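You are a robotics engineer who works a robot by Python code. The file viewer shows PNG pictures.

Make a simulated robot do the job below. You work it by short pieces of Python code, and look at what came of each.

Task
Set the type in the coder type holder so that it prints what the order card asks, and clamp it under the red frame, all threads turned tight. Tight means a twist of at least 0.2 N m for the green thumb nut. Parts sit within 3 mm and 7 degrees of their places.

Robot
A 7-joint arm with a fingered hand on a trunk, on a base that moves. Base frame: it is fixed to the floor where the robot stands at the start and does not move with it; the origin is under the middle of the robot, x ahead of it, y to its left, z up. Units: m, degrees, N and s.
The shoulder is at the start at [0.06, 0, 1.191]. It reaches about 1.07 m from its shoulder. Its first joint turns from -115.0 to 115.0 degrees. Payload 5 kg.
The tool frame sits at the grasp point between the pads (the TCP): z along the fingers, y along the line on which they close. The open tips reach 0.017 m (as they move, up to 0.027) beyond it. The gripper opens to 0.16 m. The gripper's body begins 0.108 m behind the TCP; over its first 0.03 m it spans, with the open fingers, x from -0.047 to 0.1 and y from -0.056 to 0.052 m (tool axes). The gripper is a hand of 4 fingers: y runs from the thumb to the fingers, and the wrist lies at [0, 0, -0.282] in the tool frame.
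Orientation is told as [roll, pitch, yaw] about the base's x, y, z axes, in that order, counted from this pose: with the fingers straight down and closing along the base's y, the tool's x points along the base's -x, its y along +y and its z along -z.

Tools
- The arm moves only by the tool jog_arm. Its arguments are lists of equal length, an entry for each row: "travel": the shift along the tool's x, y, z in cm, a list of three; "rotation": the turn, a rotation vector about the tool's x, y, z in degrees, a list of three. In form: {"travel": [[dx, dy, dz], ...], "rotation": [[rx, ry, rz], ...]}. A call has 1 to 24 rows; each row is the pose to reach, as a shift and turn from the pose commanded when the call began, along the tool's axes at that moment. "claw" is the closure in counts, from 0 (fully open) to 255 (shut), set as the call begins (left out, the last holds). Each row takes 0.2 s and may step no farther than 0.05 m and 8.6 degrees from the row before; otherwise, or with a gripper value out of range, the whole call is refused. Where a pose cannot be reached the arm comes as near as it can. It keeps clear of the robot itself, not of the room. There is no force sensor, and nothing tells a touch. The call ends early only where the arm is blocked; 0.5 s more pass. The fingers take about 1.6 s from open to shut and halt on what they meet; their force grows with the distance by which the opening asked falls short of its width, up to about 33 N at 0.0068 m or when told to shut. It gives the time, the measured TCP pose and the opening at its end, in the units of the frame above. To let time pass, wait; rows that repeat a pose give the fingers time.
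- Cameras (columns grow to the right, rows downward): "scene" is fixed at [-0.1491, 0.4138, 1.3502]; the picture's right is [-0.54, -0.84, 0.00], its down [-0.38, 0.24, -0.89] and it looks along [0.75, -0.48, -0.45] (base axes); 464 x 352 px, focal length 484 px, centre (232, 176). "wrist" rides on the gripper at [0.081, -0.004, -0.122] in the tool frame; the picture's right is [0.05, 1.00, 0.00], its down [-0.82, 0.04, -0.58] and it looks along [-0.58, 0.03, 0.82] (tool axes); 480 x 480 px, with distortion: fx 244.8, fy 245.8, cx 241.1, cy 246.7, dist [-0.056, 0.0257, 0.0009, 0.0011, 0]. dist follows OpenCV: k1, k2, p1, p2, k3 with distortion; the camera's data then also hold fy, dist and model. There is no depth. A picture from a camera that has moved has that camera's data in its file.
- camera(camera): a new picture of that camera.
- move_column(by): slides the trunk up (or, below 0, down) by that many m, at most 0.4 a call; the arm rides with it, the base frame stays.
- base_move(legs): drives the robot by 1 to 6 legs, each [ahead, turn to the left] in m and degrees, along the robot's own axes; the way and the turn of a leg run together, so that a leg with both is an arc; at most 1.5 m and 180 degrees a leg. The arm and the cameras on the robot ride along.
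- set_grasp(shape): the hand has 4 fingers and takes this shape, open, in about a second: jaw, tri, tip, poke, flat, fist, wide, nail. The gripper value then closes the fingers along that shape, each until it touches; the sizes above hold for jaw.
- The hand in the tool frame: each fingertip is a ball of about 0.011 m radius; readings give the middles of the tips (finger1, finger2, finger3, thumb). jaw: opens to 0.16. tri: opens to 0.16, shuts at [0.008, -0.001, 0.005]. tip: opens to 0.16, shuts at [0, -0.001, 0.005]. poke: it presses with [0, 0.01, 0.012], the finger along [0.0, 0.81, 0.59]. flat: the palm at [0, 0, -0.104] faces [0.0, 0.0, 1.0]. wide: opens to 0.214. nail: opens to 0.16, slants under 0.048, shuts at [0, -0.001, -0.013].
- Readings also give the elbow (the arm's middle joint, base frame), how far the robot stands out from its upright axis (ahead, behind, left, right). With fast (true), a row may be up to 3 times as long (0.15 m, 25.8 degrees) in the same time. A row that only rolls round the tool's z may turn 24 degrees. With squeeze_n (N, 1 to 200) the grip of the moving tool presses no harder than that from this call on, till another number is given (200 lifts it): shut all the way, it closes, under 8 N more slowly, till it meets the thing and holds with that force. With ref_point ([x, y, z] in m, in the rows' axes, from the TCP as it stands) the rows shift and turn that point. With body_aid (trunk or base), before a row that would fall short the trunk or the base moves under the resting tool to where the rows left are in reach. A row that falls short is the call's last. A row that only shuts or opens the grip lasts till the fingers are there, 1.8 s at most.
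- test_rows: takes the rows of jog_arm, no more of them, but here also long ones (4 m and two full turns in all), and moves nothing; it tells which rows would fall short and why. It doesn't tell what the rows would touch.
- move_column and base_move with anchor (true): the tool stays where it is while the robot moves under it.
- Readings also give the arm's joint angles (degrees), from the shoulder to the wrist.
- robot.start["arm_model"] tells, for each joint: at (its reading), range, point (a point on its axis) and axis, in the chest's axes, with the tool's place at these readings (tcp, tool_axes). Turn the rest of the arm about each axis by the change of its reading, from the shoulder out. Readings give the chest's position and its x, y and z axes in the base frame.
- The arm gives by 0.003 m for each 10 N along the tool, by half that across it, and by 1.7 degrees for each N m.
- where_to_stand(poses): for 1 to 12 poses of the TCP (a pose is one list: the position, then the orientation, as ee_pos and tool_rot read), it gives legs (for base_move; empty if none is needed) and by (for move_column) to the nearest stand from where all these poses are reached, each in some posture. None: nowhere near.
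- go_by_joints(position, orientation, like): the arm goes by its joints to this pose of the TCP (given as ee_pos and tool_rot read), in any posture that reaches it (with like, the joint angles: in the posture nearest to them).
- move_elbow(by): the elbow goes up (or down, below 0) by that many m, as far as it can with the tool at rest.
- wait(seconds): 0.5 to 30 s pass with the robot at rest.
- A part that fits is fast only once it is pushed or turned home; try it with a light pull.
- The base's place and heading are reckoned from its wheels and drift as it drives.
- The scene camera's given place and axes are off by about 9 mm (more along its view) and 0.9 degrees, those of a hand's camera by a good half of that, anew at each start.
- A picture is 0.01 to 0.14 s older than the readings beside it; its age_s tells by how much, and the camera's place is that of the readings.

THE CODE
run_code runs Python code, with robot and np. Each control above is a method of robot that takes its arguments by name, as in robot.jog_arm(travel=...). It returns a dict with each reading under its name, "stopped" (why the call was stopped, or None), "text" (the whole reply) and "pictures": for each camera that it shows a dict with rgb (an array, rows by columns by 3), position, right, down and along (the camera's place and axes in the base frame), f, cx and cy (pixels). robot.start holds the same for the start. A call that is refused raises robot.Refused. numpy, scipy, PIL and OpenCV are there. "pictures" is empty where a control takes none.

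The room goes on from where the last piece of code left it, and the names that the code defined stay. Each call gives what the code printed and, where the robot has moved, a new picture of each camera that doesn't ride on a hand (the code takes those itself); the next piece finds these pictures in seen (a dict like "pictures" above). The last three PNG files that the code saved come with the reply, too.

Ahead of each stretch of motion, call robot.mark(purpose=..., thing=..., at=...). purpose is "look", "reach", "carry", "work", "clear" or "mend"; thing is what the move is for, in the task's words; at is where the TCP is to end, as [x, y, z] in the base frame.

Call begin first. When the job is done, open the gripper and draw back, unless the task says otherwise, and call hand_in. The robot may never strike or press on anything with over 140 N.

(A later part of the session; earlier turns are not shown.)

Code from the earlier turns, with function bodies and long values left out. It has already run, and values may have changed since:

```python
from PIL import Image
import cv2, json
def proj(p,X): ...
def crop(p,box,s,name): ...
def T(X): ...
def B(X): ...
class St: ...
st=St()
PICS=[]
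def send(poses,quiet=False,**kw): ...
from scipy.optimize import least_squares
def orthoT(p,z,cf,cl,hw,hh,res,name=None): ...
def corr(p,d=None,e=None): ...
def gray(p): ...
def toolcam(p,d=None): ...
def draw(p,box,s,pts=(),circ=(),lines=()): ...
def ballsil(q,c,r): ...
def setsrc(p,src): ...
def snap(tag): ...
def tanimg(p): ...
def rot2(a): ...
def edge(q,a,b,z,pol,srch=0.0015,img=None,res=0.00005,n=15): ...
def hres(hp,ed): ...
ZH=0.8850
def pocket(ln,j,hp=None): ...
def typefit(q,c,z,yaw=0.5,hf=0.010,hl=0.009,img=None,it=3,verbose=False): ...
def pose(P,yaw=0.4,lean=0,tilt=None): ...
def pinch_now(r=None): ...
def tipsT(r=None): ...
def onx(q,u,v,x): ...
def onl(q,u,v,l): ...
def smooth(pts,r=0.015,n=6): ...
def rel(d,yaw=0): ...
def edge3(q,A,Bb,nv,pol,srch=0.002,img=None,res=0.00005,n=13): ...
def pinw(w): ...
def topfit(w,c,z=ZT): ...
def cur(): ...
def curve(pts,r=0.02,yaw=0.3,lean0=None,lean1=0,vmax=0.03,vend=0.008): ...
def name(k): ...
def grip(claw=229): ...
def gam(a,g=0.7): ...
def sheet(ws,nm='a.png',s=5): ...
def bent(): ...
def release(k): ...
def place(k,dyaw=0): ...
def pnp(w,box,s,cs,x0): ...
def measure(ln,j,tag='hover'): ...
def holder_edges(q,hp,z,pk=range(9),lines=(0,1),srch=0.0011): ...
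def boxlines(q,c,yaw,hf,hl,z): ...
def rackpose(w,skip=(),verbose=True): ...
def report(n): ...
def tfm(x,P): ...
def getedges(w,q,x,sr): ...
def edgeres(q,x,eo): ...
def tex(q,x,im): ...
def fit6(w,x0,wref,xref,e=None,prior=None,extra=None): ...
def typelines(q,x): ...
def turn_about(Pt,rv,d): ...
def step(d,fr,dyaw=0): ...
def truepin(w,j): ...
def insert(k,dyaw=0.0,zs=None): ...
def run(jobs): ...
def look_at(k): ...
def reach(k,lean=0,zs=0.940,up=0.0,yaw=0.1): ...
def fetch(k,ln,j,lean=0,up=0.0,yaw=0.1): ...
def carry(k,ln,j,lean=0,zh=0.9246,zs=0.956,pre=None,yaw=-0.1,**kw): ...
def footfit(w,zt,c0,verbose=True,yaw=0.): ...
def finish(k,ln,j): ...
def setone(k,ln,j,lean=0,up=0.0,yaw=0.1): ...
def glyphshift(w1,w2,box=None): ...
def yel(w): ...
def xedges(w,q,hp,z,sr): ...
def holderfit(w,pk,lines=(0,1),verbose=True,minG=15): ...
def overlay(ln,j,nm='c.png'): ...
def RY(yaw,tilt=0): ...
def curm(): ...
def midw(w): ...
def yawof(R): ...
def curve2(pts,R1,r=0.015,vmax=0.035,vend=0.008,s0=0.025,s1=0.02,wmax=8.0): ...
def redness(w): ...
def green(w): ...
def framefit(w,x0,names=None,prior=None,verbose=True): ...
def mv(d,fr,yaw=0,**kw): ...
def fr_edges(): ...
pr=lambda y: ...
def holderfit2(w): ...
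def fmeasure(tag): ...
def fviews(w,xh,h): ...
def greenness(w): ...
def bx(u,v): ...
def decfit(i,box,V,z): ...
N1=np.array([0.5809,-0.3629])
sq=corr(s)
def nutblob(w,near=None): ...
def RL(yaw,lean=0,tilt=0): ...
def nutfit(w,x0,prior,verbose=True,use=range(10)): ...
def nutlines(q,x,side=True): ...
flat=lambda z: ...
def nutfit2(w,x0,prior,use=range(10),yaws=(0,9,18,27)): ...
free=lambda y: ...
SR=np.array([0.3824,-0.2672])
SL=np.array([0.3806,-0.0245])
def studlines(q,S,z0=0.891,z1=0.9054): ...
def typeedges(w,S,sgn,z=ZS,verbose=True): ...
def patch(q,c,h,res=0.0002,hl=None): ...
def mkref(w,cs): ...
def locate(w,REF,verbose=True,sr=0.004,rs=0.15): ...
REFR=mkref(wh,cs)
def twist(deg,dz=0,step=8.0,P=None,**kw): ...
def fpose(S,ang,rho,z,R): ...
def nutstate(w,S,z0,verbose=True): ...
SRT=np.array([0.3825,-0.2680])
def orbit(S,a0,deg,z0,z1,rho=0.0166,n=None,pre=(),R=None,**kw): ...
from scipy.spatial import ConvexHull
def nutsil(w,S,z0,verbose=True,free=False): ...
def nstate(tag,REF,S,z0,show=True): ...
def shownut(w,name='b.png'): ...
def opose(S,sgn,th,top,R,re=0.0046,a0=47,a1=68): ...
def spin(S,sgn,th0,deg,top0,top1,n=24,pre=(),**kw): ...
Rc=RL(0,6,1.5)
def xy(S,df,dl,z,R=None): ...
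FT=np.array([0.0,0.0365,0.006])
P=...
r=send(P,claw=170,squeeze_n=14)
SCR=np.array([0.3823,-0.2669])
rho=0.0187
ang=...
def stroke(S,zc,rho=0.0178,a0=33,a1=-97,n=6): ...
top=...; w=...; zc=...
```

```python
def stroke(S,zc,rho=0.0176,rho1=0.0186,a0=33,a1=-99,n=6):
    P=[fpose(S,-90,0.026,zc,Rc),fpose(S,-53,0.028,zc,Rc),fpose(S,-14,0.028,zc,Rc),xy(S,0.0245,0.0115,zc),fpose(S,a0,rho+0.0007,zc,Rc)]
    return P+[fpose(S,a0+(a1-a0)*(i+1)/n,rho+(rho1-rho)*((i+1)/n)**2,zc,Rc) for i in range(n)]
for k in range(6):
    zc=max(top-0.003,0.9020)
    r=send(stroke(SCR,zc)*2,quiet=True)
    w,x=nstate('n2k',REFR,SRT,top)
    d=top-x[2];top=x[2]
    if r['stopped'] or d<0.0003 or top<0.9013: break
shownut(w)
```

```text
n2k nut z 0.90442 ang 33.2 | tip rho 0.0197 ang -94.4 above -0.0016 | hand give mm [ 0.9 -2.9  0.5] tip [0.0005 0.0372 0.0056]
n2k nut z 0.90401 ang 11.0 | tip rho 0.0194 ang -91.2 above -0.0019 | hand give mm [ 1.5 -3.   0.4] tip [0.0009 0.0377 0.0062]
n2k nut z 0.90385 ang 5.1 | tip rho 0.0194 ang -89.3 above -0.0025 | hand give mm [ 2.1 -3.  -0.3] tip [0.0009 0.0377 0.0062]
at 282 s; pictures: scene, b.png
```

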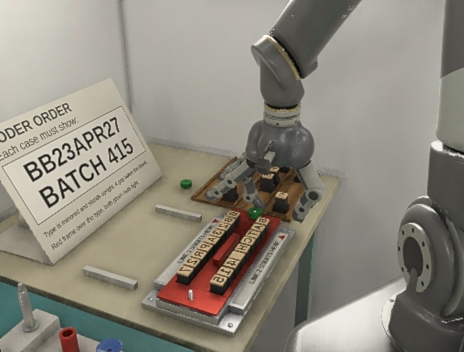

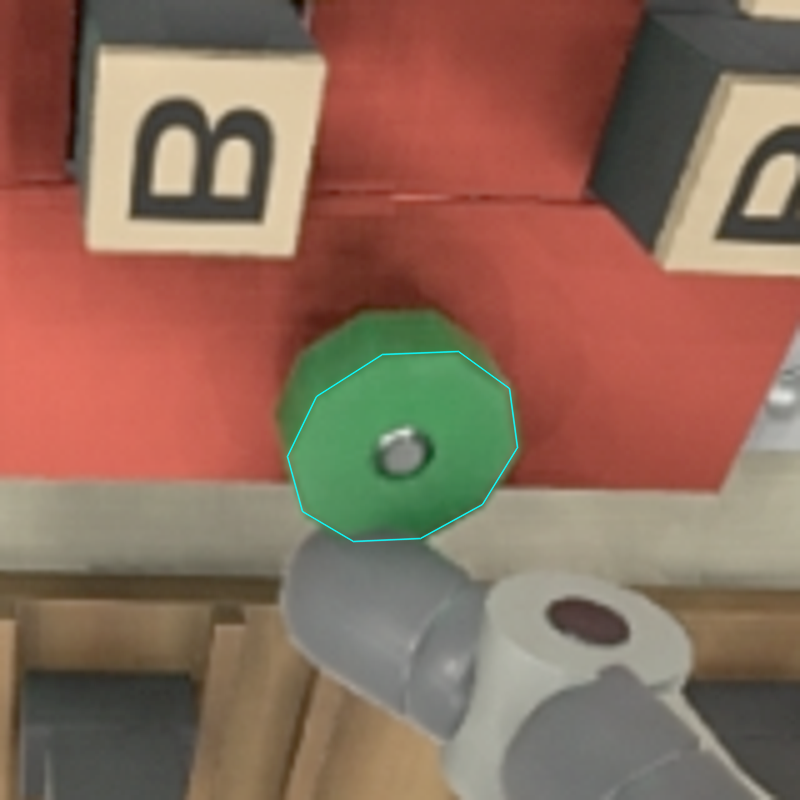

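```python
rows=[]
for p in PICS[125:]:
    if 'e' not in p: continue
    q=corr(p);im=redness(p);cam=T(q['position'])
    e=[]
    for df in (-0.036,0.036):
        s,g=edge3(q,[SRT[0]+df-0.005,-0.2825,0.891],[SRT[0]+df+0.005,-0.2825,0.891],[0,-1,0],-1,0.004,im);e+= [round((-0.2825-s)*1000,2),round(g)]
    s,g=edge3(q,[SRT[0]-0.0475,-0.278,0.891],[SRT[0]-0.0475,-0.262,0.891],[-1,0,0],-1,0.004,im);e+=[round((SRT[0]-0.0475-s)*1000,2),round(g)]
    s,g=edge3(q,[SRT[0]+0.0475,-0.278,0.891],[SRT[0]+0.0475,-0.262,0.891],[1,0,0],-1,0.004,im);e+=[round((SRT[0]+0.0475+s)*1000,2),round(g)]
    print(p['tag'],cam.round(3),'tan l %.2f f %.2f'%((cam[1]+0.2825)/(cam[2]-0.891),(cam[0]-SRT[0])/(cam[2]-0.891)),[float(a) for a in e])
sc=robot.camera(camera='scene')['pictures']['scene']
q=corr(sc);x=PICS[-1]['sil']
a=draw(sc,(225,185,285,235),14);b=draw(sc,(225,185,285,235),14,lines=nutlines(q,np.r_[x[:3],0,0,x[3]],True))
Image.fromarray(gam(np.hstack([a,b]))).save('a.png')
crop(sc,(130,180,310,345),6,'b.png')
```

```text
n2hover [ 0.341 -0.186  1.041] tan l 0.64 f -0.28 [-282.45, 48.0, -280.25, 0.0, 335.45, 66.0, 430.65, 25.0]
n2on [ 0.341 -0.185  1.027] tan l 0.71 f -0.31 [-282.4, 39.0, -282.6, 0.0, 335.4, 55.0, 427.05, 5.0]
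n2on2 [ 0.341 -0.186  1.025] tan l 0.72 f -0.31 [-282.4, 40.0, -280.25, 0.0, 335.4, 59.0, 426.05, 3.0]
n2t1 [ 0.395 -0.176  1.025] tan l 0.79 f 0.09 [-284.95, 0.0, -281.65, 32.0, 335.65, 14.0, 430.95, 43.0]
n2rel [ 0.355 -0.178  1.037] tan l 0.71 f -0.19 [-282.35, 44.0, -278.55, 17.0, 335.65, 49.0, 430.7, 47.0]
n2o1 [ 0.351 -0.18   1.032] tan l 0.73 f -0.23 [-282.35, 40.0, -278.55, 15.0, 335.45, 44.0, 430.65, 41.0]
n2s0 [ 0.35  -0.184  1.031] tan l 0.71 f -0.23 [-282.3, 45.0, -281.65, 30.0, 335.4, 46.0, 430.65, 43.0]
n2s1 [ 0.348 -0.187  1.031] tan l 0.68 f -0.25 [-282.35, 49.0, -281.9, 38.0, 335.4, 50.0, 430.7, 40.0]
n2s2 [ 0.346 -0.191  1.031] tan l 0.65 f -0.26 [-282.35, 47.0, -281.85, 38.0, 335.45, 52.0, 430.6, 37.0]
n2s3 [ 0.342 -0.193  1.03 ] tan l 0.64 f -0.29 [-282.3, 51.0, -281.95, 36.0, 335.45, 59.0, 430.7, 35.0]
n2s4 [ 0.338 -0.195  1.03 ] tan l 0.63 f -0.32 [-282.35, 49.0, -281.85, 35.0, 335.4, 62.0, 430.7, 34.0]
n2s5 [ 0.334 -0.197  1.029] tan l 0.62 f -0.35 [-282.35, 55.0, -281.8, 34.0, 335.35, 75.0, 430.65, 38.0]
n2s6 [ 0.33  -0.197  1.03 ] tan l 0.62 f -0.38 [-282.4, 53.0, -281.8, 32.0, 335.35, 71.0, 430.6, 38.0]
n2o2 [ 0.328 -0.195  1.027] tan l 0.64 f -0.40 [-282.35, 53.0, -281.8, 33.0, 335.3, 71.0, 430.6, 39.0]
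n2r0 [ 0.358 -0.165  1.022] tan l 0.89 f -0.19 [-282.4, 39.0, -282.25, 0.0, 336.75, 44.0, 430.65, 14.0]
n2r1 [ 0.353 -0.165  1.021] tan l 0.90 f -0.22 [-282.3, 39.0, -279.35, 1.0, 335.5, 59.0, 430.6, 10.0]
n2r2 [ 0.356 -0.171  1.021] tan l 0.86 f -0.21 [-282.25, 41.0, -278.9, 0.0, 335.7, 48.0, 430.65, 22.0]
n2r3 [ 0.357 -0.179  1.021] tan l 0.79 f -0.20 [-282.25, 42.0, -279.35, 12.0, 335.5, 39.0, 430.75, 37.0]
n2r4 [ 0.354 -0.185  1.021] tan l 0.75 f -0.22 [-282.2, 44.0, -281.8, 32.0, 335.5, 51.0, 430.7, 36.0]
n2r5 [ 0.35  -0.191  1.022] tan l 0.70 f -0.25 [-282.3, 48.0, -281.75, 29.0, 335.5, 62.0, 430.7, 38.0]
n2r6 [ 0.344 -0.194  1.021] tan l 0.68 f -0.30 [-282.35, 54.0, -281.85, 31.0, 335.45, 70.0, 430.65, 43.0]
n2r7 [ 0.336 -0.195  1.02 ] tan l 0.68 f -0.36 [-282.3, 54.0, -281.9, 30.0, 335.35, 70.0, 430.65, 43.0]
n2k [ 0.336 -0.195  1.021] tan l 0.67 f -0.36 [-282.3, 48.0, -281.8, 29.0, 335.4, 70.0, 430.6, 41.0]
n2k [ 0.337 -0.195  1.02 ] tan l 0.68 f -0.36 [-282.35, 54.0, -281.8, 31.0, 335.35, 68.0, 430.55, 43.0]
n2k [ 0.335 -0.195  1.019] tan l 0.68 f -0.37 [-282.15, 54.0, -281.7, 31.0, 335.35, 71.0, 430.55, 43.0]
n2k [ 0.336 -0.195  1.019] tan l 0.68 f -0.36 [-281.75, 54.0, -280.9, 33.0, 335.7, 74.0, 430.75, 46.0]
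n2k [ 0.336 -0.195  1.018] tan l 0.68 f -0.36 [-281.85, 56.0, -280.6, 33.0, 335.8, 74.0, 430.75, 46.0]
at 283 s; pictures: a.png, b.png
```

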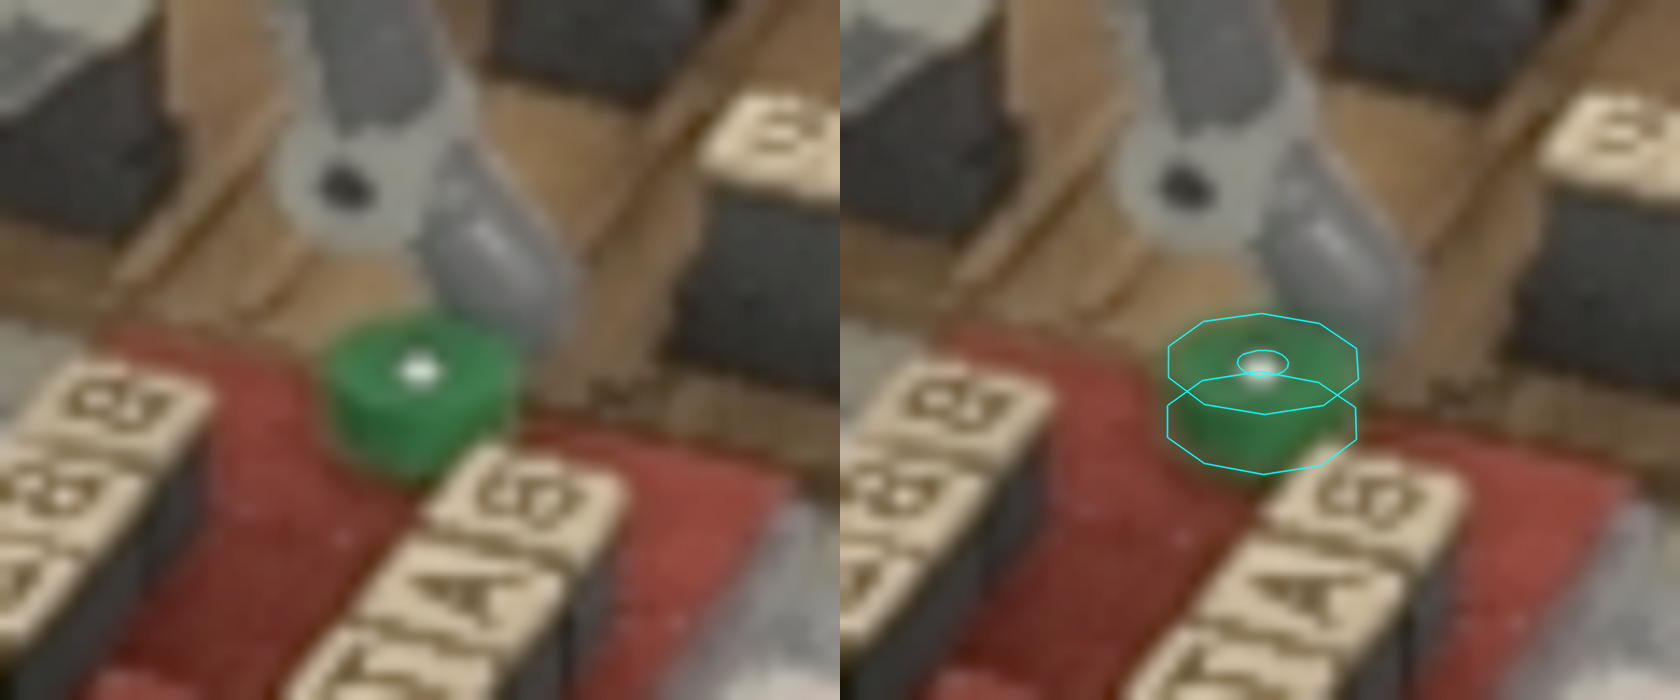

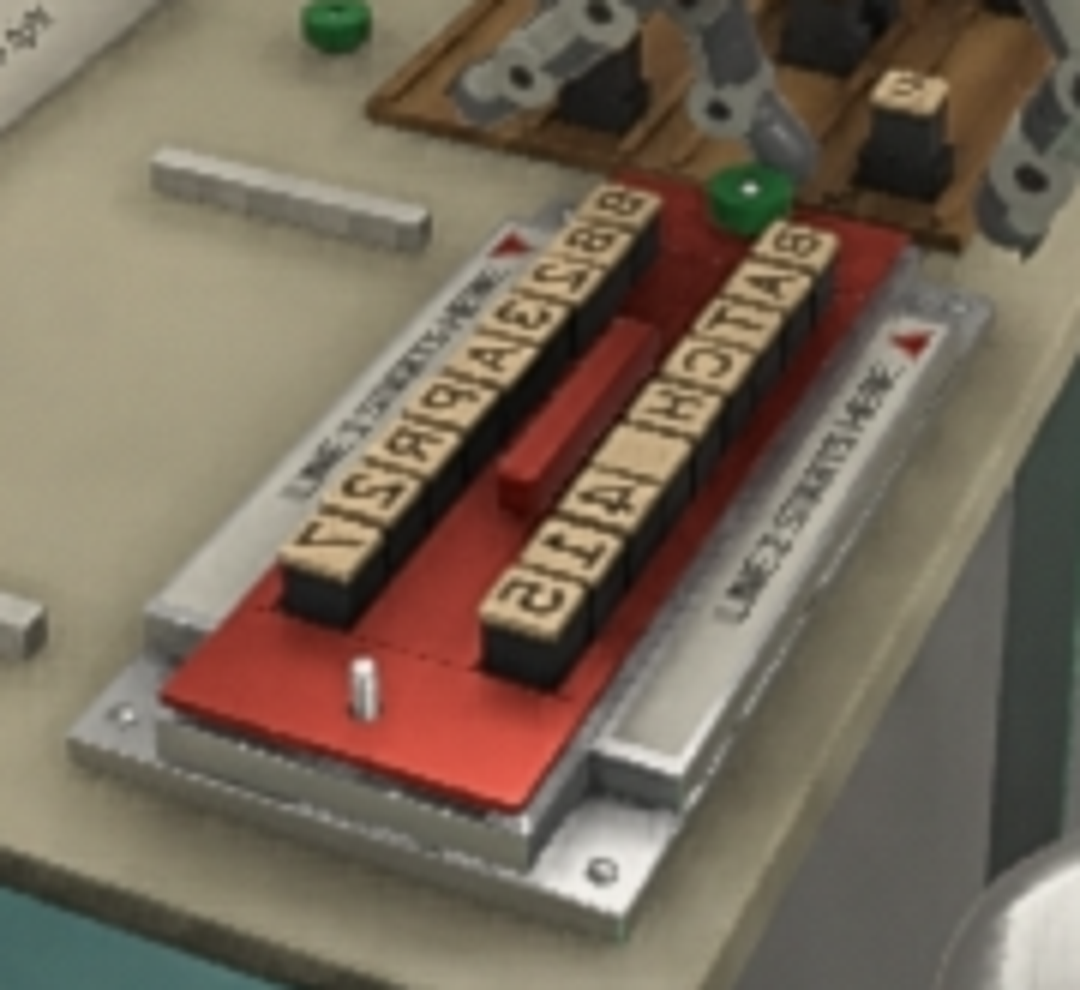

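```python
sc1=sc
zc=0.9037
P=stroke(SCR,zc,rho1=0.018)
send(P[:5],quiet=True);w,x=nstate('n2q',REFR,SRT,top)
for k in range(3):
    send(P[5+2*k:7+2*k],quiet=True);w,x=nstate('n2q',REFR,SRT,top)
shownut(w)
```

```text
n2q nut z 0.90413 ang 31.9 | tip rho 0.0230 ang 31.1 above -0.0006 | hand give mm [ 0.9  0.  -0.1] tip [0.0008 0.0401 0.0061]
n2q nut z 0.90414 ang 34.8 | tip rho 0.0208 ang -7.5 above -0.0012 | hand give mm [ 1.1  0.  -0.2] tip [-0.0004  0.0389  0.0067]
n2q nut z 0.90387 ang 32.6 | tip rho 0.0212 ang -43.7 above 0.0001 | hand give mm [ 2.4 -0.2  0.6] tip [-0.0009  0.0394  0.0065]
n2q nut z 0.90345 ang 13.4 | tip rho 0.0226 ang -128.3 above 0.0017 | hand give mm [-0.8 -1.5 -0.5] tip [0.0002 0.0264 0.0037]
at 287 s; pictures: scene, b.png
```

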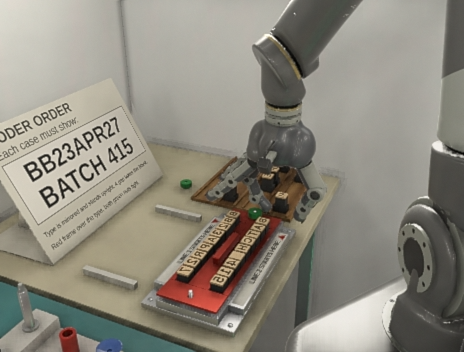

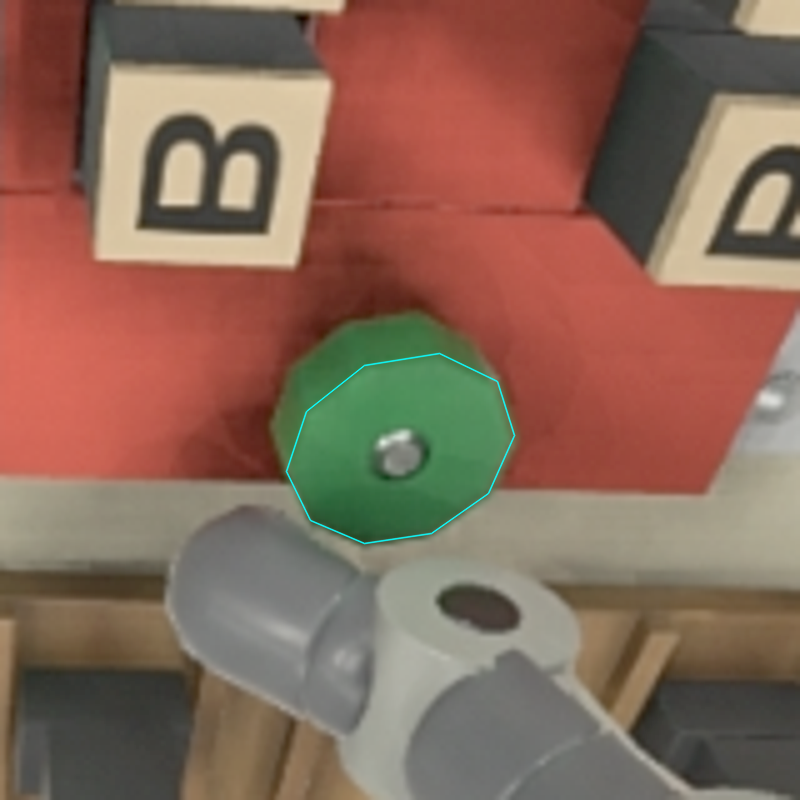

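```python
def rstroke(S,top,zc=0.9037):
    h=max(0,zc+0.0003-(top+0.0006));d=0.0085-np.sqrt(0.0085**2-h*h)
    return stroke(S,zc,rho=0.0176-d,rho1=0.0181-d,a1=-94)
def fedge(p,S,sgn=1):
    q=corr(p);im=redness(p);e=[];le=S[1]-sgn*0.0145
    for df in (-0.036,0.036):
        s,g=edge3(q,[S[0]+df-0.005,le,0.891],[S[0]+df+0.005,le,0.891],[0,-sgn,0],-1,0.004,im);e+= [round(float(le-sgn*s)*1000,2)]
    for d in (-1,1):
        s,g=edge3(q,[S[0]+d*0.0475,S[1]-0.009,0.891],[S[0]+d*0.0475,S[1]+0.006,0.891],[d,0,0],-1,0.004,im);e+=[round(float(S[0]+d*(0.0475+s))*1000,2)]
    return e
top=x[2]
for k in range(5):
    r=send(rstroke(SCR,top)*2,quiet=True)
    w,x=nstate('n2k',REFR,SRT,top);print('    frame',fedge(w,SRT))
    d=top-x[2];top=x[2]
    if r['stopped'] or d<0.00035 or top<0.9006: break
shownut(w)
```

```text
n2k nut z 0.90368 ang 30.3 | tip rho 0.0200 ang -82.9 above -0.0013 | hand give mm [ 1.9 -3.  -0.3] tip [0.0002 0.0385 0.0071]
    frame [-281.5, -280.65, 335.85, 430.6]
at 294 s; pictures: scene, b.png
```

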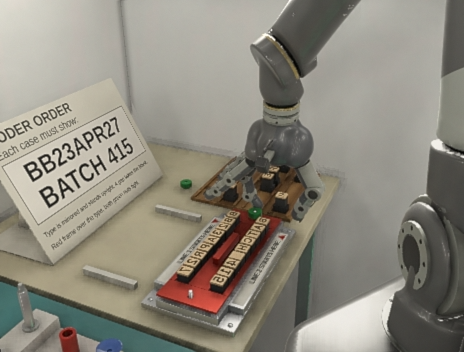

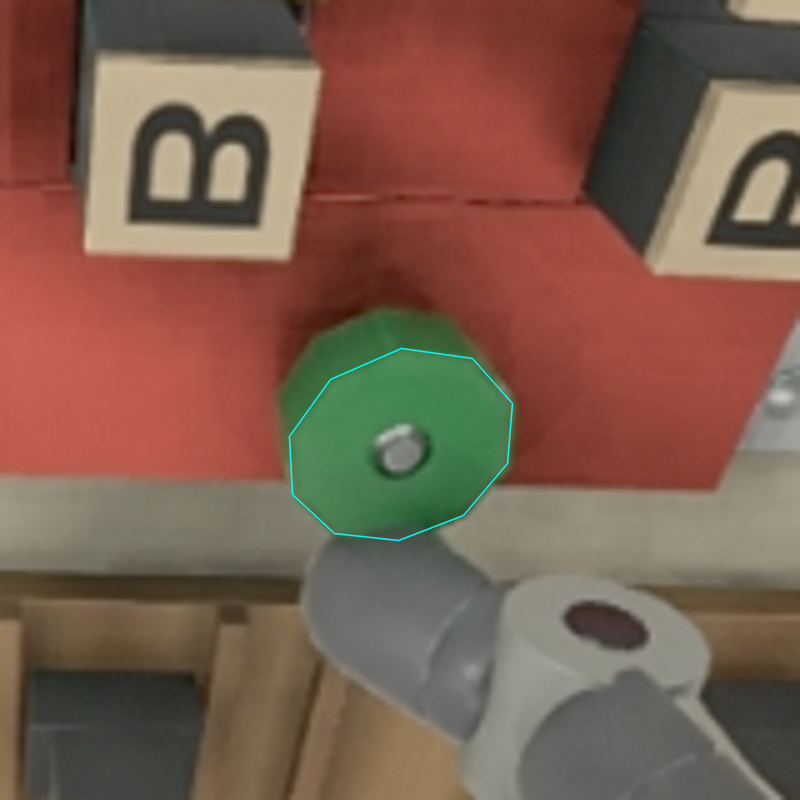

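```python
def nutz(w,S,off=0.2,far=None):
    q=corr(w);pts=w['silpts'];x=w['sil'];c=proj(q,B([S[0],S[1],x[2]-0.004]))[0]
    if far is True: pts=pts[pts[:,1]<c[1]-8]
    if far is False: pts=pts[pts[:,1]>c[1]+8]
    def f(y):
        an=np.radians(np.arange(10)*36+x[3]);P=np.c_[S[0]+y[1]+0.01293*np.cos(an),S[1]+0.01293*np.sin(an),0*an+y[0]]
        E=ConvexHull(proj(q,B(np.r_[P,P-[0,0,0.009]]))).equations
        return np.r_[((pts@E[:,:2].T+E[:,2]).max(1)-off)/0.15,y[1]/0.0003]
    return least_squares(f,[x[2],0],loss='cauchy',x_scale=[1e-3]*2).x
for i,p in enumerate(PICS):
    if 'sil' in p and i>=138:
        print(i,p['tag'],'sil %.5f off %.2f ang %4.1f'%(p['sil'][2],p['sil'][4],p['sil'][3]),'all %.5f df %.2f'%tuple(nutz(p,SRT)*[1,1000]),'far %.5f near %.5f'%(nutz(p,SRT,far=True)[0],nutz(p,SRT,far=False)[0]))
ims=[]
for p in PICS[-10:]:
    q=corr(p);ims.append(gam(orthoT(q,0.9054,SRT[0],SRT[1],0.02,0.018,0.000125)))
Image.fromarray(np.vstack([np.hstack(ims[:5]),np.hstack(ims[5:])])).save('a.png')
```

```text
138 n2o2 sil 0.90655 off 0.16 ang 35.6 all 0.90658 df -0.14 far 0.90692 near 0.90647
139 n2r0 sil 0.90690 off 0.27 ang  0.7 all 0.90694 df -0.09 far 0.90676 near 0.90709
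140 n2r1 sil 0.90693 off 0.26 ang  0.6 all 0.90697 df -0.11 far 0.90682 near 0.90706
141 n2r2 sil 0.90682 off 0.27 ang 25.0 all 0.90685 df -0.00 far 0.90666 near 0.90699
142 n2r3 sil 0.90679 off 0.31 ang 35.5 all 0.90687 df -0.07 far 0.90657 near 0.90696
143 n2r4 sil 0.90664 off 0.30 ang 10.0 all 0.90668 df -0.08 far 0.90647 near 0.90687
144 n2r5 sil 0.90662 off 0.29 ang 31.8 all 0.90663 df -0.08 far 0.90652 near 0.90691
145 n2r6 sil 0.90650 off 0.20 ang  2.8 all 0.90655 df -0.13 far 0.90645 near 0.90667
146 n2r7 sil 0.90629 off 0.14 ang 23.6 all 0.90636 df -0.17 far 0.90647 near 0.90619
147 n2k sil 0.90560 off 0.21 ang 12.8 all 0.90565 df -0.11 far 0.90573 near 0.90560
148 n2k sil 0.90497 off 0.20 ang  6.9 all 0.90502 df -0.12 far 0.90507 near 0.90497
149 n2k sil 0.90442 off 0.19 ang 33.2 all 0.90448 df -0.09 far 0.90468 near 0.90428
150 n2k sil 0.90401 off 0.23 ang 11.0 all 0.90405 df -0.09 far 0.90406 near 0.90405
151 n2k sil 0.90385 off 0.23 ang  5.1 all 0.90386 df -0.04 far 0.90392 near 0.90388
152 n2q sil 0.90413 off 0.27 ang 31.9 all 0.90417 df -0.06 far 0.90399 near 0.90428
153 n2q sil 0.90414 off 0.31 ang 34.8 all 0.90415 df -0.09 far 0.90397 near 0.90430
154 n2q sil 0.90387 off 0.30 ang 32.6 all 0.90386 df -0.02 far 0.90368 near 0.90409
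155 n2q sil 0.90345 off 0.19 ang 13.4 all 0.90340 df 0.07 far 0.90354 near 0.90336
156 n2k sil 0.90368 off 0.21 ang 30.3 all 0.90373 df -0.10 far 0.90380 near 0.90377
at 294 s; pictures: a.png
```

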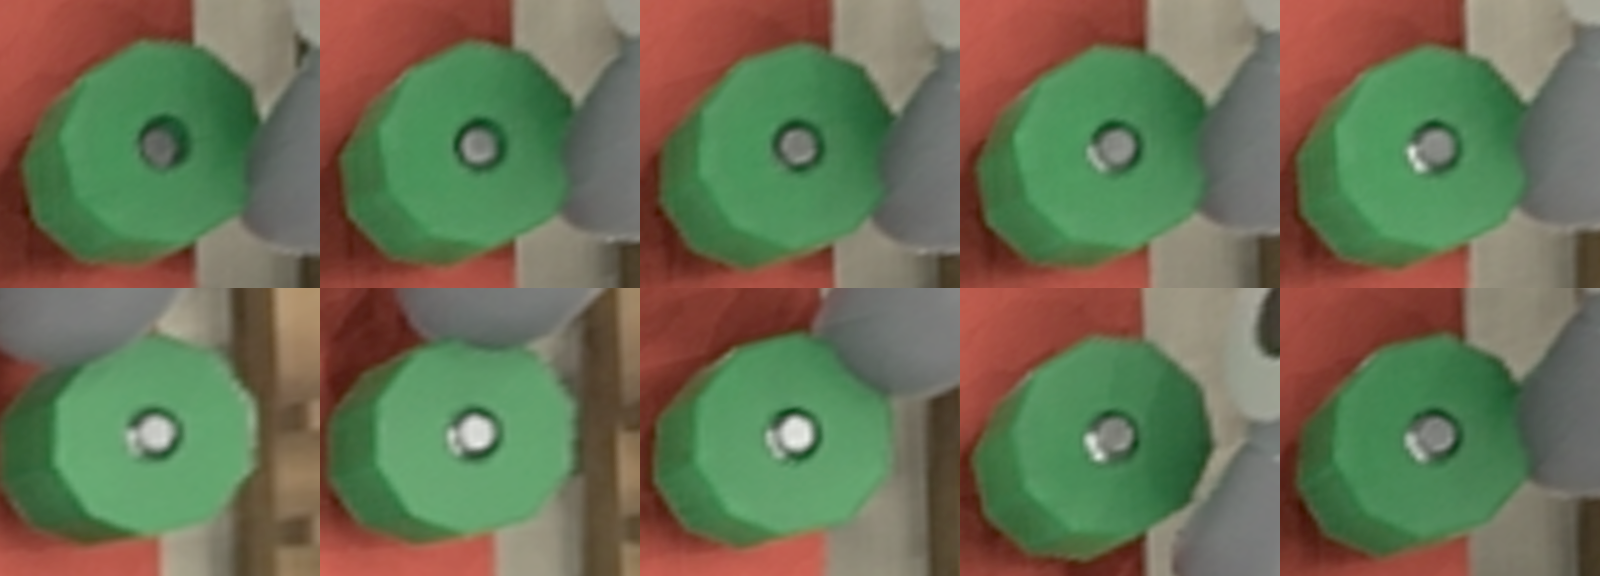

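```python
def shifts(w,REF,sr=0.003):
    q=corr(w);out=[];res=0.0002
    for c,h,t in REF:
        uv=proj(q,B(np.array([c+[a*h,b*h,0] for a in(-1,1) for b in(-1,1)])))
        if uv.min()<2 or uv.max()>477: out.append((np.nan,np.nan));continue
        im=patch(q,c,h+sr);M=cv2.matchTemplate(im,t,cv2.TM_CCOEFF_NORMED);i,j=np.unravel_index(M.argmax(),M.shape)
        if M.max()<0.8 or min(i,j)<1 or i>M.shape[0]-2 or j>M.shape[1]-2: out.append((np.nan,np.nan));continue
        di=0.5*(M[i-1,j]-M[i+1,j])/(M[i-1,j]-2*M[i,j]+M[i+1,j]);dj=0.5*(M[i,j-1]-M[i,j+1])/(M[i,j-1]-2*M[i,j]+M[i,j+1]);n=(M.shape[0]-1)/2
        out.append((-(i+di-n)*res,-(j+dj-n)*res))
    return np.array(out)*1000
TY=[r for r in REFR if r[0][2]>0.9];LB=[r for r in REFR if r[0][2]<0.9]
w0=PICS[146]
LB2=mkref(w0,[([SR[0]+s*0.0625,SR[1]+0.033+0.018*k,ZH],0.008) for s in(-1,) for k in range(5)]+[([SR[0]-0.061,SR[1]+0.004,0.8735],0.007),([0.357,-0.340,0.9074],0.008),([0.411,-0.408,0.9074],0.009),([0.49,-0.25,0.8765],0.008)])
LB2+= [r for r in LB if r[0][0]>0.4]
for i in range(146,len(PICS)):
    p=PICS[i];locate(p,LB2,False);x=nutsil(p,SRT,0.904,False);s=shifts(p,TY)
    print(i,p['tag'],'nut %.5f ang %4.1f'%(nutz(p,SRT)[0],x[3]),'frame',fedge(p,SRT),'\n      types df',s[:,0].round(2),'dl',s[:,1].round(2))
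```

```text
146 n2r7 nut 0.90637 ang 23.6 frame [-282.3, -281.9, 335.4, 430.65] 
      types df [0.05 0.05  nan 0.09 0.08  nan  nan] dl [ 0.13 -0.01   nan  0.33 -0.03   nan   nan]
147 n2k nut 0.90570 ang 13.2 frame [-282.35, -281.8, 335.45, 430.7] 
      types df [0.07 0.09  nan 0.12 0.12  nan  nan] dl [ 0.13 -0.01   nan  0.34 -0.03   nan   nan]
148 n2k nut 0.90508 ang  6.9 frame [-282.5, -281.85, 335.4, 430.65] 
      types df [0.08 0.08  nan 0.15 0.15  nan  nan] dl [ 0.07 -0.02   nan  0.3  -0.05   nan   nan]
149 n2k nut 0.90435 ang 33.9 frame [-282.15, -281.65, 335.35, 430.6] 
      types df [-0.02  0.01   nan  0.05  0.03   nan   nan] dl [ 0.17  0.01   nan  0.32 -0.09   nan   nan]
150 n2k nut 0.90408 ang 11.2 frame [-281.8, -280.9, 335.7, 430.75] 
      types df [0.05 0.05  nan 0.1  0.08  nan  nan] dl [-0.   -0.04   nan  0.27 -0.09   nan   nan]
151 n2k nut 0.90396 ang  5.3 frame [-281.9, -280.65, 335.8, 430.7] 
      types df [0.05 0.01  nan 0.09 0.07  nan  nan] dl [-0.16 -0.05   nan  0.12 -0.12   nan   nan]
152 n2q nut 0.90416 ang 32.0 frame [-281.45, -279.95, 335.95, 430.6] 
      types df [-0.13 -0.13 -0.11 -0.04 -0.08 -0.06 -0.12] dl [-0.27 -0.11 -0.08  0.05 -0.18 -0.07 -0.08]
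153 n2q nut 0.90419 ang 34.7 frame [-281.6, -278.55, 336.0, 430.85] 
      types df [-0.05 -0.06 -0.05  0.02 -0.02  0.01   nan] dl [-0.24 -0.08 -0.05  0.1  -0.13 -0.07   nan]
154 n2q nut 0.90393 ang 32.6 frame [-281.6, -280.6, 335.95, 430.75] 
      types df [-0.06 -0.09   nan  0.05 -0.02 -0.01   nan] dl [-0.34 -0.07   nan -0.16 -0.1  -0.04   nan]
155 n2q nut 0.90370 ang 13.4 frame [-281.65, -280.7, 335.75, 430.45] 
      types df [0.13 0.06  nan 0.24 0.12  nan  nan] dl [-0.46 -0.09   nan -0.47 -0.14   nan   nan]
156 n2k nut 0.90384 ang 30.5 frame [-281.5, -280.65, 335.8, 430.55] 
      types df [ 0.04 -0.02   nan  0.15  0.05   nan   nan] dl [-0.53 -0.05   nan -0.37 -0.12   nan   nan]
at 294 s; pictures: none, as the robot has not moved
```

```python
acc=[robot.camera(camera='scene')['pictures']['scene'] for _ in range(8)]
sc2=dict(acc[0]);sc2['rgb']=np.mean([a['rgb'] for a in acc],0).round().astype(np.uint8)
q=corr(sc2)
a=gam(draw(sc2,(172,170,202,198),20));b=gam(draw(sc2,(240,198,270,226),20))
Image.fromarray(np.hstack([a,b])).save('a.png')
ims=[]
for i,p in enumerate(PICS):
    q=corr(p);X=B([N1[0],N1[1],0.873]);d=X-q['position']
    if d@q['along']<0.03: continue
    uv=proj(q,X)[0]
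    el=np.degrees(np.arcsin(-d[2]/np.linalg.norm(d)))
    if uv.min()>15 and uv.max()<465:
        g=greenness(p)[int(uv[1]),int(uv[0])]
        if g>15: ims.append((el,i,p['tag'],np.linalg.norm(d),uv))
ims.sort(key=lambda t:t[0]);print([(round(e),i,t,round(d,2)) for e,i,t,d,uv in ims])
out=[]
for e,i,t,d,uv in ims[:8]:
    c=uv.round().astype(int);out.append(gam(draw(PICS[i],(c[0]-20,c[1]-20,c[0]+20,c[1]+20),9)))
while len(out)<8: out.append(out[0]*0)
Image.fromarray(np.vstack([np.hstack(out[:4]),np.hstack(out[4:])])).save('b.png')
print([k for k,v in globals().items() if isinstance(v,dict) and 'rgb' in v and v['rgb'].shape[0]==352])
```

```text
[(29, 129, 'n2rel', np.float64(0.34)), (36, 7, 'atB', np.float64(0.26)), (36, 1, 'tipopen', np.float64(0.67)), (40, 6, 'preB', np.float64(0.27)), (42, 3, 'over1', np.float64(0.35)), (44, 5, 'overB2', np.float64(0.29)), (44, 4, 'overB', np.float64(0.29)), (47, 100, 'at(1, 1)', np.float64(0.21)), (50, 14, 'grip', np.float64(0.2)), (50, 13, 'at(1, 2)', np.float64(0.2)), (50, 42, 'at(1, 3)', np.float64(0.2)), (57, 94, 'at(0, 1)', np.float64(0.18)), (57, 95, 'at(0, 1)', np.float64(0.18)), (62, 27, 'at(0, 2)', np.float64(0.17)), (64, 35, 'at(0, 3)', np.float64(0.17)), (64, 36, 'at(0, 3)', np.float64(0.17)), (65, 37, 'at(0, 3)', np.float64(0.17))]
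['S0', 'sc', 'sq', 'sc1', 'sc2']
at 294 s; pictures: a.png, b.png
```

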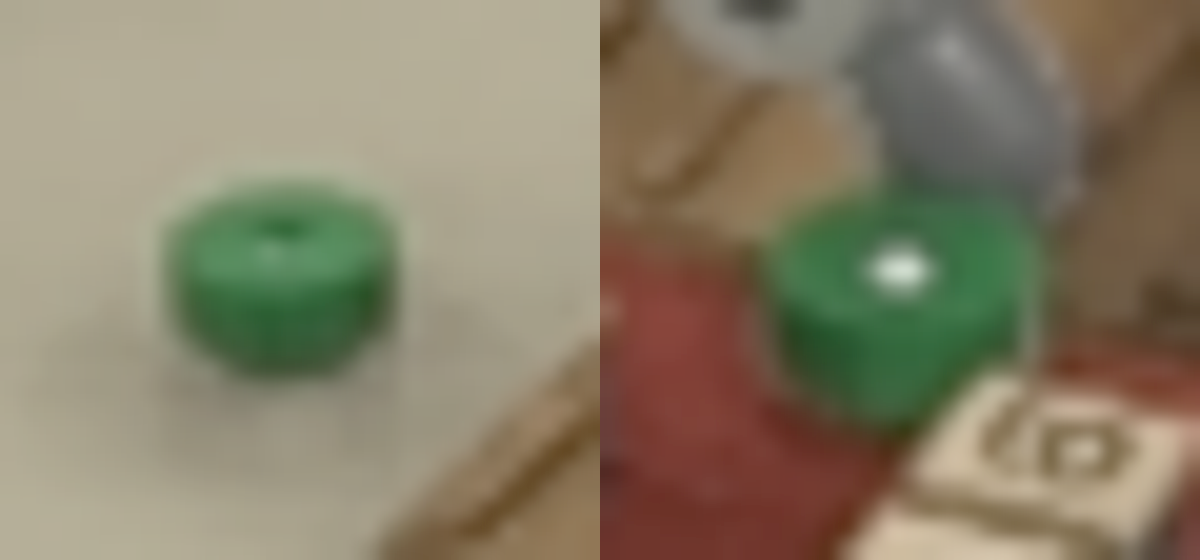

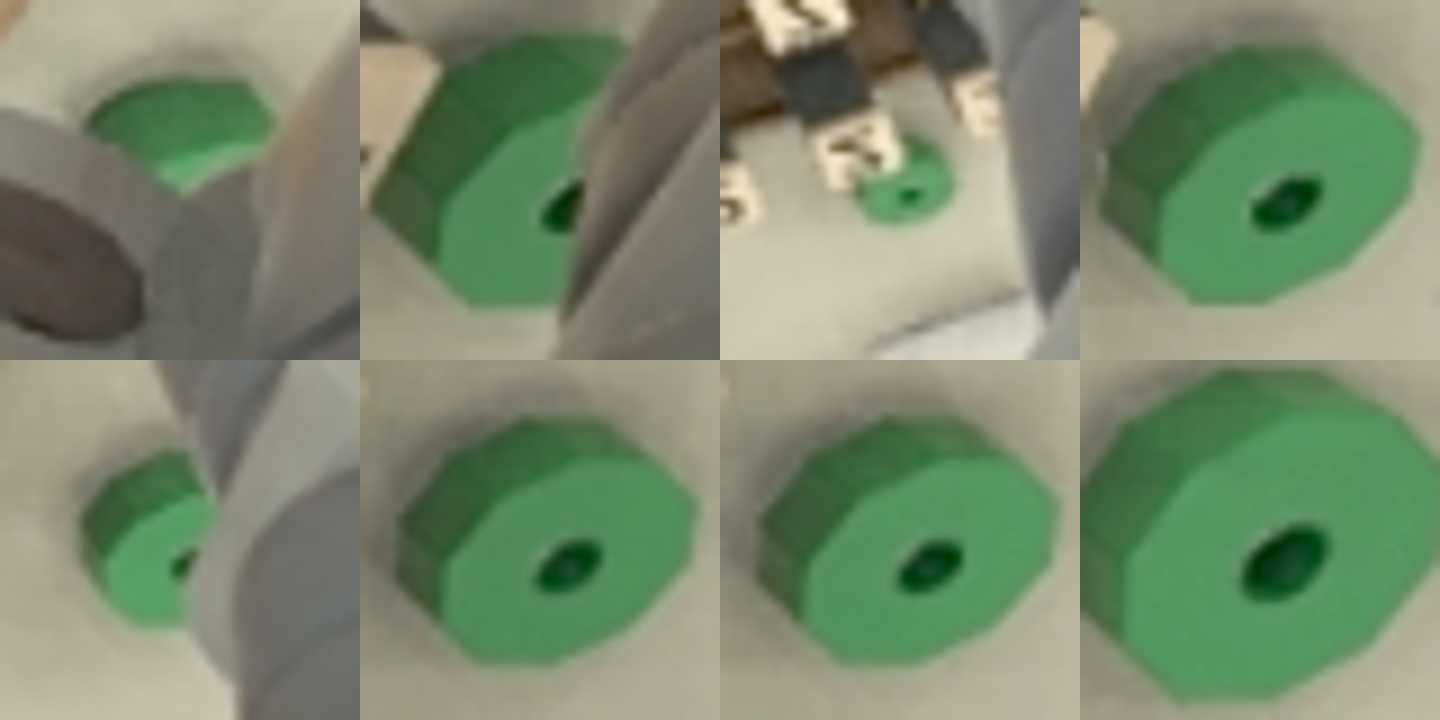

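```python
q=corr(sc2)
def rect(z,dl=0):
    c=np.array([0.3820,-0.1461]);P=np.array([[-1,-1],[1,-1],[1,1],[-1,1],[-1,-1]])*[0.0475,0.136]@rot2(0.27).T+c
    return proj(q,B(np.c_[P,np.full(5,z)]))
box=(140,265,245,335)
a=gam(draw(sc2,box,8));b=gam(draw(sc2,box,8,lines=[rect(0.891)]+studlines(q,SL)))
c=gam(draw(sq,box,8)) if sq['rgb'].shape[0]==352 else a*0
box2=(215,190,305,240)
d=gam(draw(sc2,(205,180,310,250),8,lines=[rect(0.891)]))
Image.fromarray(np.vstack([np.hstack([a,b]),np.hstack([c,d])])).save('a.png')
```

```text
at 294 s; pictures: a.png
```

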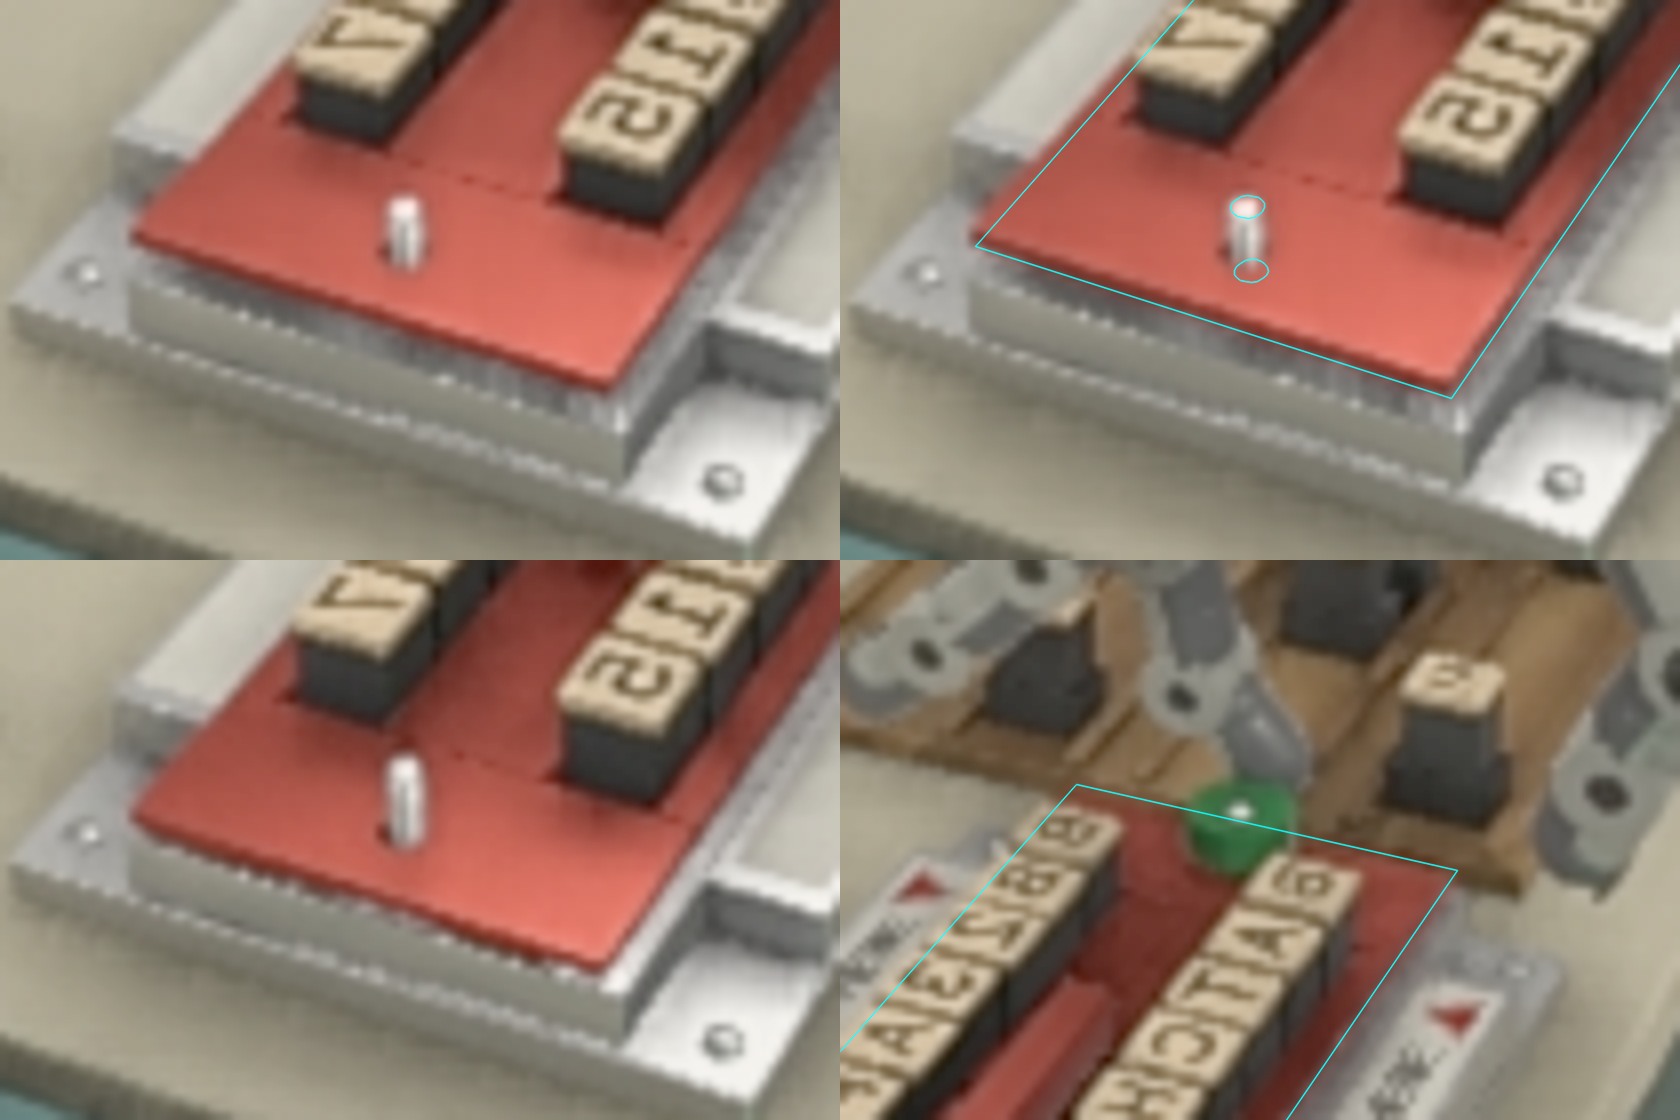

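```python
def leftend(s,verbose=True):
    q=corr(s);im=redness(s);out=[]
    for f in (0.350,0.367,0.397,0.413):
        a,g=edge3(q,[f-0.008,-0.0101,0.889],[f+0.008,-0.0101,0.889],[0,0,1],+1,0.009,im,res=0.0001);out.append(round(float(a)*1000,2))
    # the holder's own edge as a check on the picture's shift
    a,g=edge3(q,[0.35,-0.0089,0.882],[0.41,-0.0089,0.882],[0,0,1],+1,0.003,gray(s),res=0.0001)
    return out,round(float(np.mean(out)),2),round(float(a)*1000,2)
for n in ('sq','sc1','sc2'): print(n,leftend(globals()[n]))
for a in acc[:3]: print(leftend(a))
```

```text
sq ([-8.2, -8.9, -8.9, -8.9], -8.72, 0.4)
sc1 ([0.8, 0.5, -0.5, -0.3], 0.12, -0.8)
sc2 ([4.1, 3.7, 3.5, 3.1], 3.6, -0.7)
([4.1, 3.7, 3.3, 3.2], 3.58, -0.7)
([4.1, 3.7, 3.2, 3.0], 3.5, -0.7)
([4.2, 3.9, 3.4, 3.3], 3.7, -0.8)
at 294 s; pictures: none, as the robot has not moved
```

```python
def scn(n=3):
    acc=[robot.camera(camera='scene')['pictures']['scene'] for _ in range(n)]
    s=dict(acc[0]);s['rgb']=np.mean([a['rgb'] for a in acc],0).round().astype(np.uint8);return s
REFR=LB2
robot.mark(purpose='mend',thing='green thumb nut',at=fpose(SCR,20,0.0175,0.9037,Rc)[0].tolist())
send([fpose(SCR,a,0.0175,0.9037,Rc) for a in (-76,-58,-40)],quiet=True)
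w,x=nstate('n2b',REFR,SRT,0.904);s=scn();print(leftend(s),shifts(w,TY)[:,1].round(2))
a=gam(draw(s,box,8));c=gam(draw(sq,box,8));Image.fromarray(np.hstack([a,c])).save('a.png')
```

```text
n2b nut z 0.90391 ang 5.1 | tip rho 0.0198 ang -61.4 above 0.0008 | hand give mm [-0.7 -7.5  0.4] tip [0.0002 0.0335 0.0052]
([2.9, 2.8, 2.3, 2.2], 2.55, -0.8) [-0.51 -0.06   nan -0.41 -0.1    nan   nan]
at 295 s; pictures: scene, a.png
```

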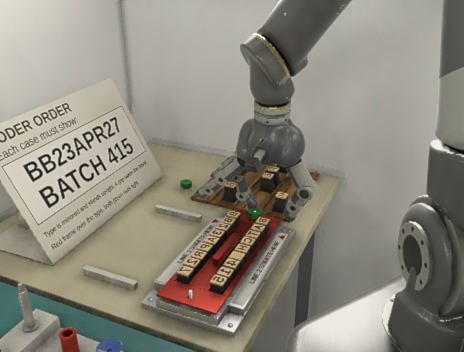

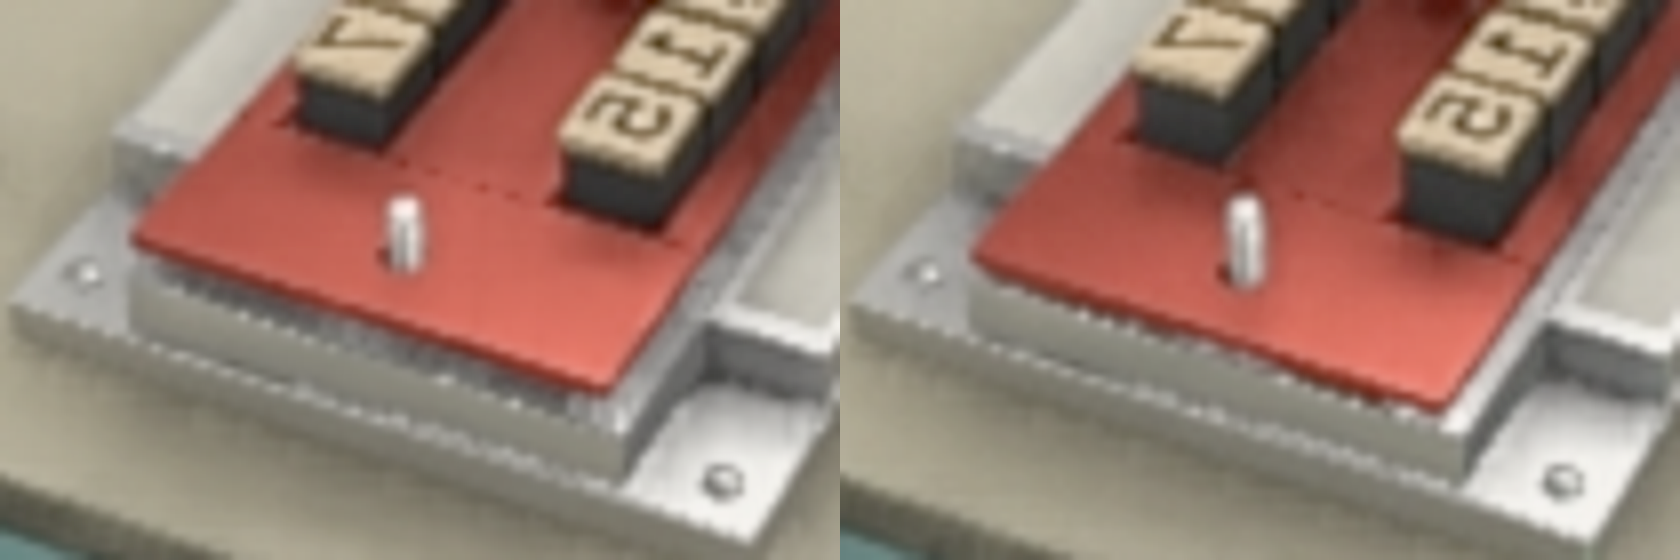

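```python
print(T(np.array(st.last['ee_pos'])),T(st.p),st.last['tool_rot'],st.last['stopped'])
w2,x=nstate('n2b',REFR,SRT,0.904);print(w2['e']*1000,w2.get('age_s'),w['e']*1000)
locate(w2,REFR);locate(w2,TY+LB)
locate(w2,REFR,False);shownut(w2)
```

```text
[ 0.3576 -0.2837  0.9087] [ 0.3591 -0.2775  0.9087] [1.6, -6.5, -57.8] None
n2b nut z 0.90398 ang 17.0 | tip rho 0.0179 ang -55.1 above 0.0013 | hand give mm [ 0.1 -4.8  0.9] tip [0.0002 0.0335 0.0052]
[-0.1224  1.9299  0.9031  0.4987  0.5323  5.8691] 0.043 [ 0.8807 -0.3946  0.352   0.0835  0.4151  2.4113]
n2b 8 rms px 0.11 true MID [ 0.3585 -0.2827  0.9046] cmd [ 0.3584 -0.2782  0.9037] drot [0.03 0.03 0.34]
n2b 11 rms px 0.22 true MID [ 0.3585 -0.2826  0.9046] cmd [ 0.3584 -0.2782  0.9037] drot [-0.06  0.01  0.34]
at 295 s; pictures: b.png
```

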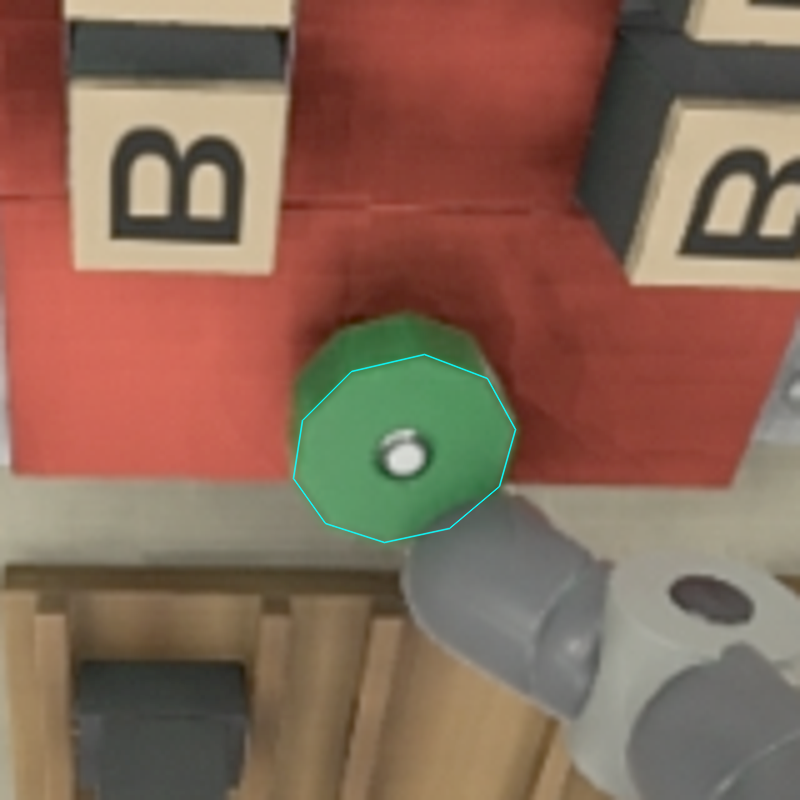

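```python
send([fpose(SCR,a,0.0192,0.9037,Rc) for a in (-33,-22,-11,0,0)],quiet=True)
w,x=nstate('n2b',REFR,SRT,0.904);s=scn();print(leftend(s),shifts(w,TY)[:,1].round(2))
w,x=nstate('n2b',REFR,SRT,0.904)
a=gam(draw(s,box,8));c=gam(draw(sq,box,8));Image.fromarray(np.hstack([a,c])).save('a.png')
```

```text
n2b nut z 0.90401 ang 19.9 | tip rho 0.0215 ang -1.3 above -0.0008 | hand give mm [ 0.9 -1.5 -0.4] tip [-0.0001  0.0381  0.0061]
([2.8, 2.9, 2.2, 2.2], 2.52, -0.8) [-0.48 -0.08 -0.05 -0.37 -0.13 -0.04   nan]
n2b nut z 0.90405 ang 19.9 | tip rho 0.0215 ang -1.3 above -0.0008 | hand give mm [ 0.9 -1.5 -0.4] tip [-0.0001  0.0381  0.0061]
at 297 s; pictures: scene, a.png
```

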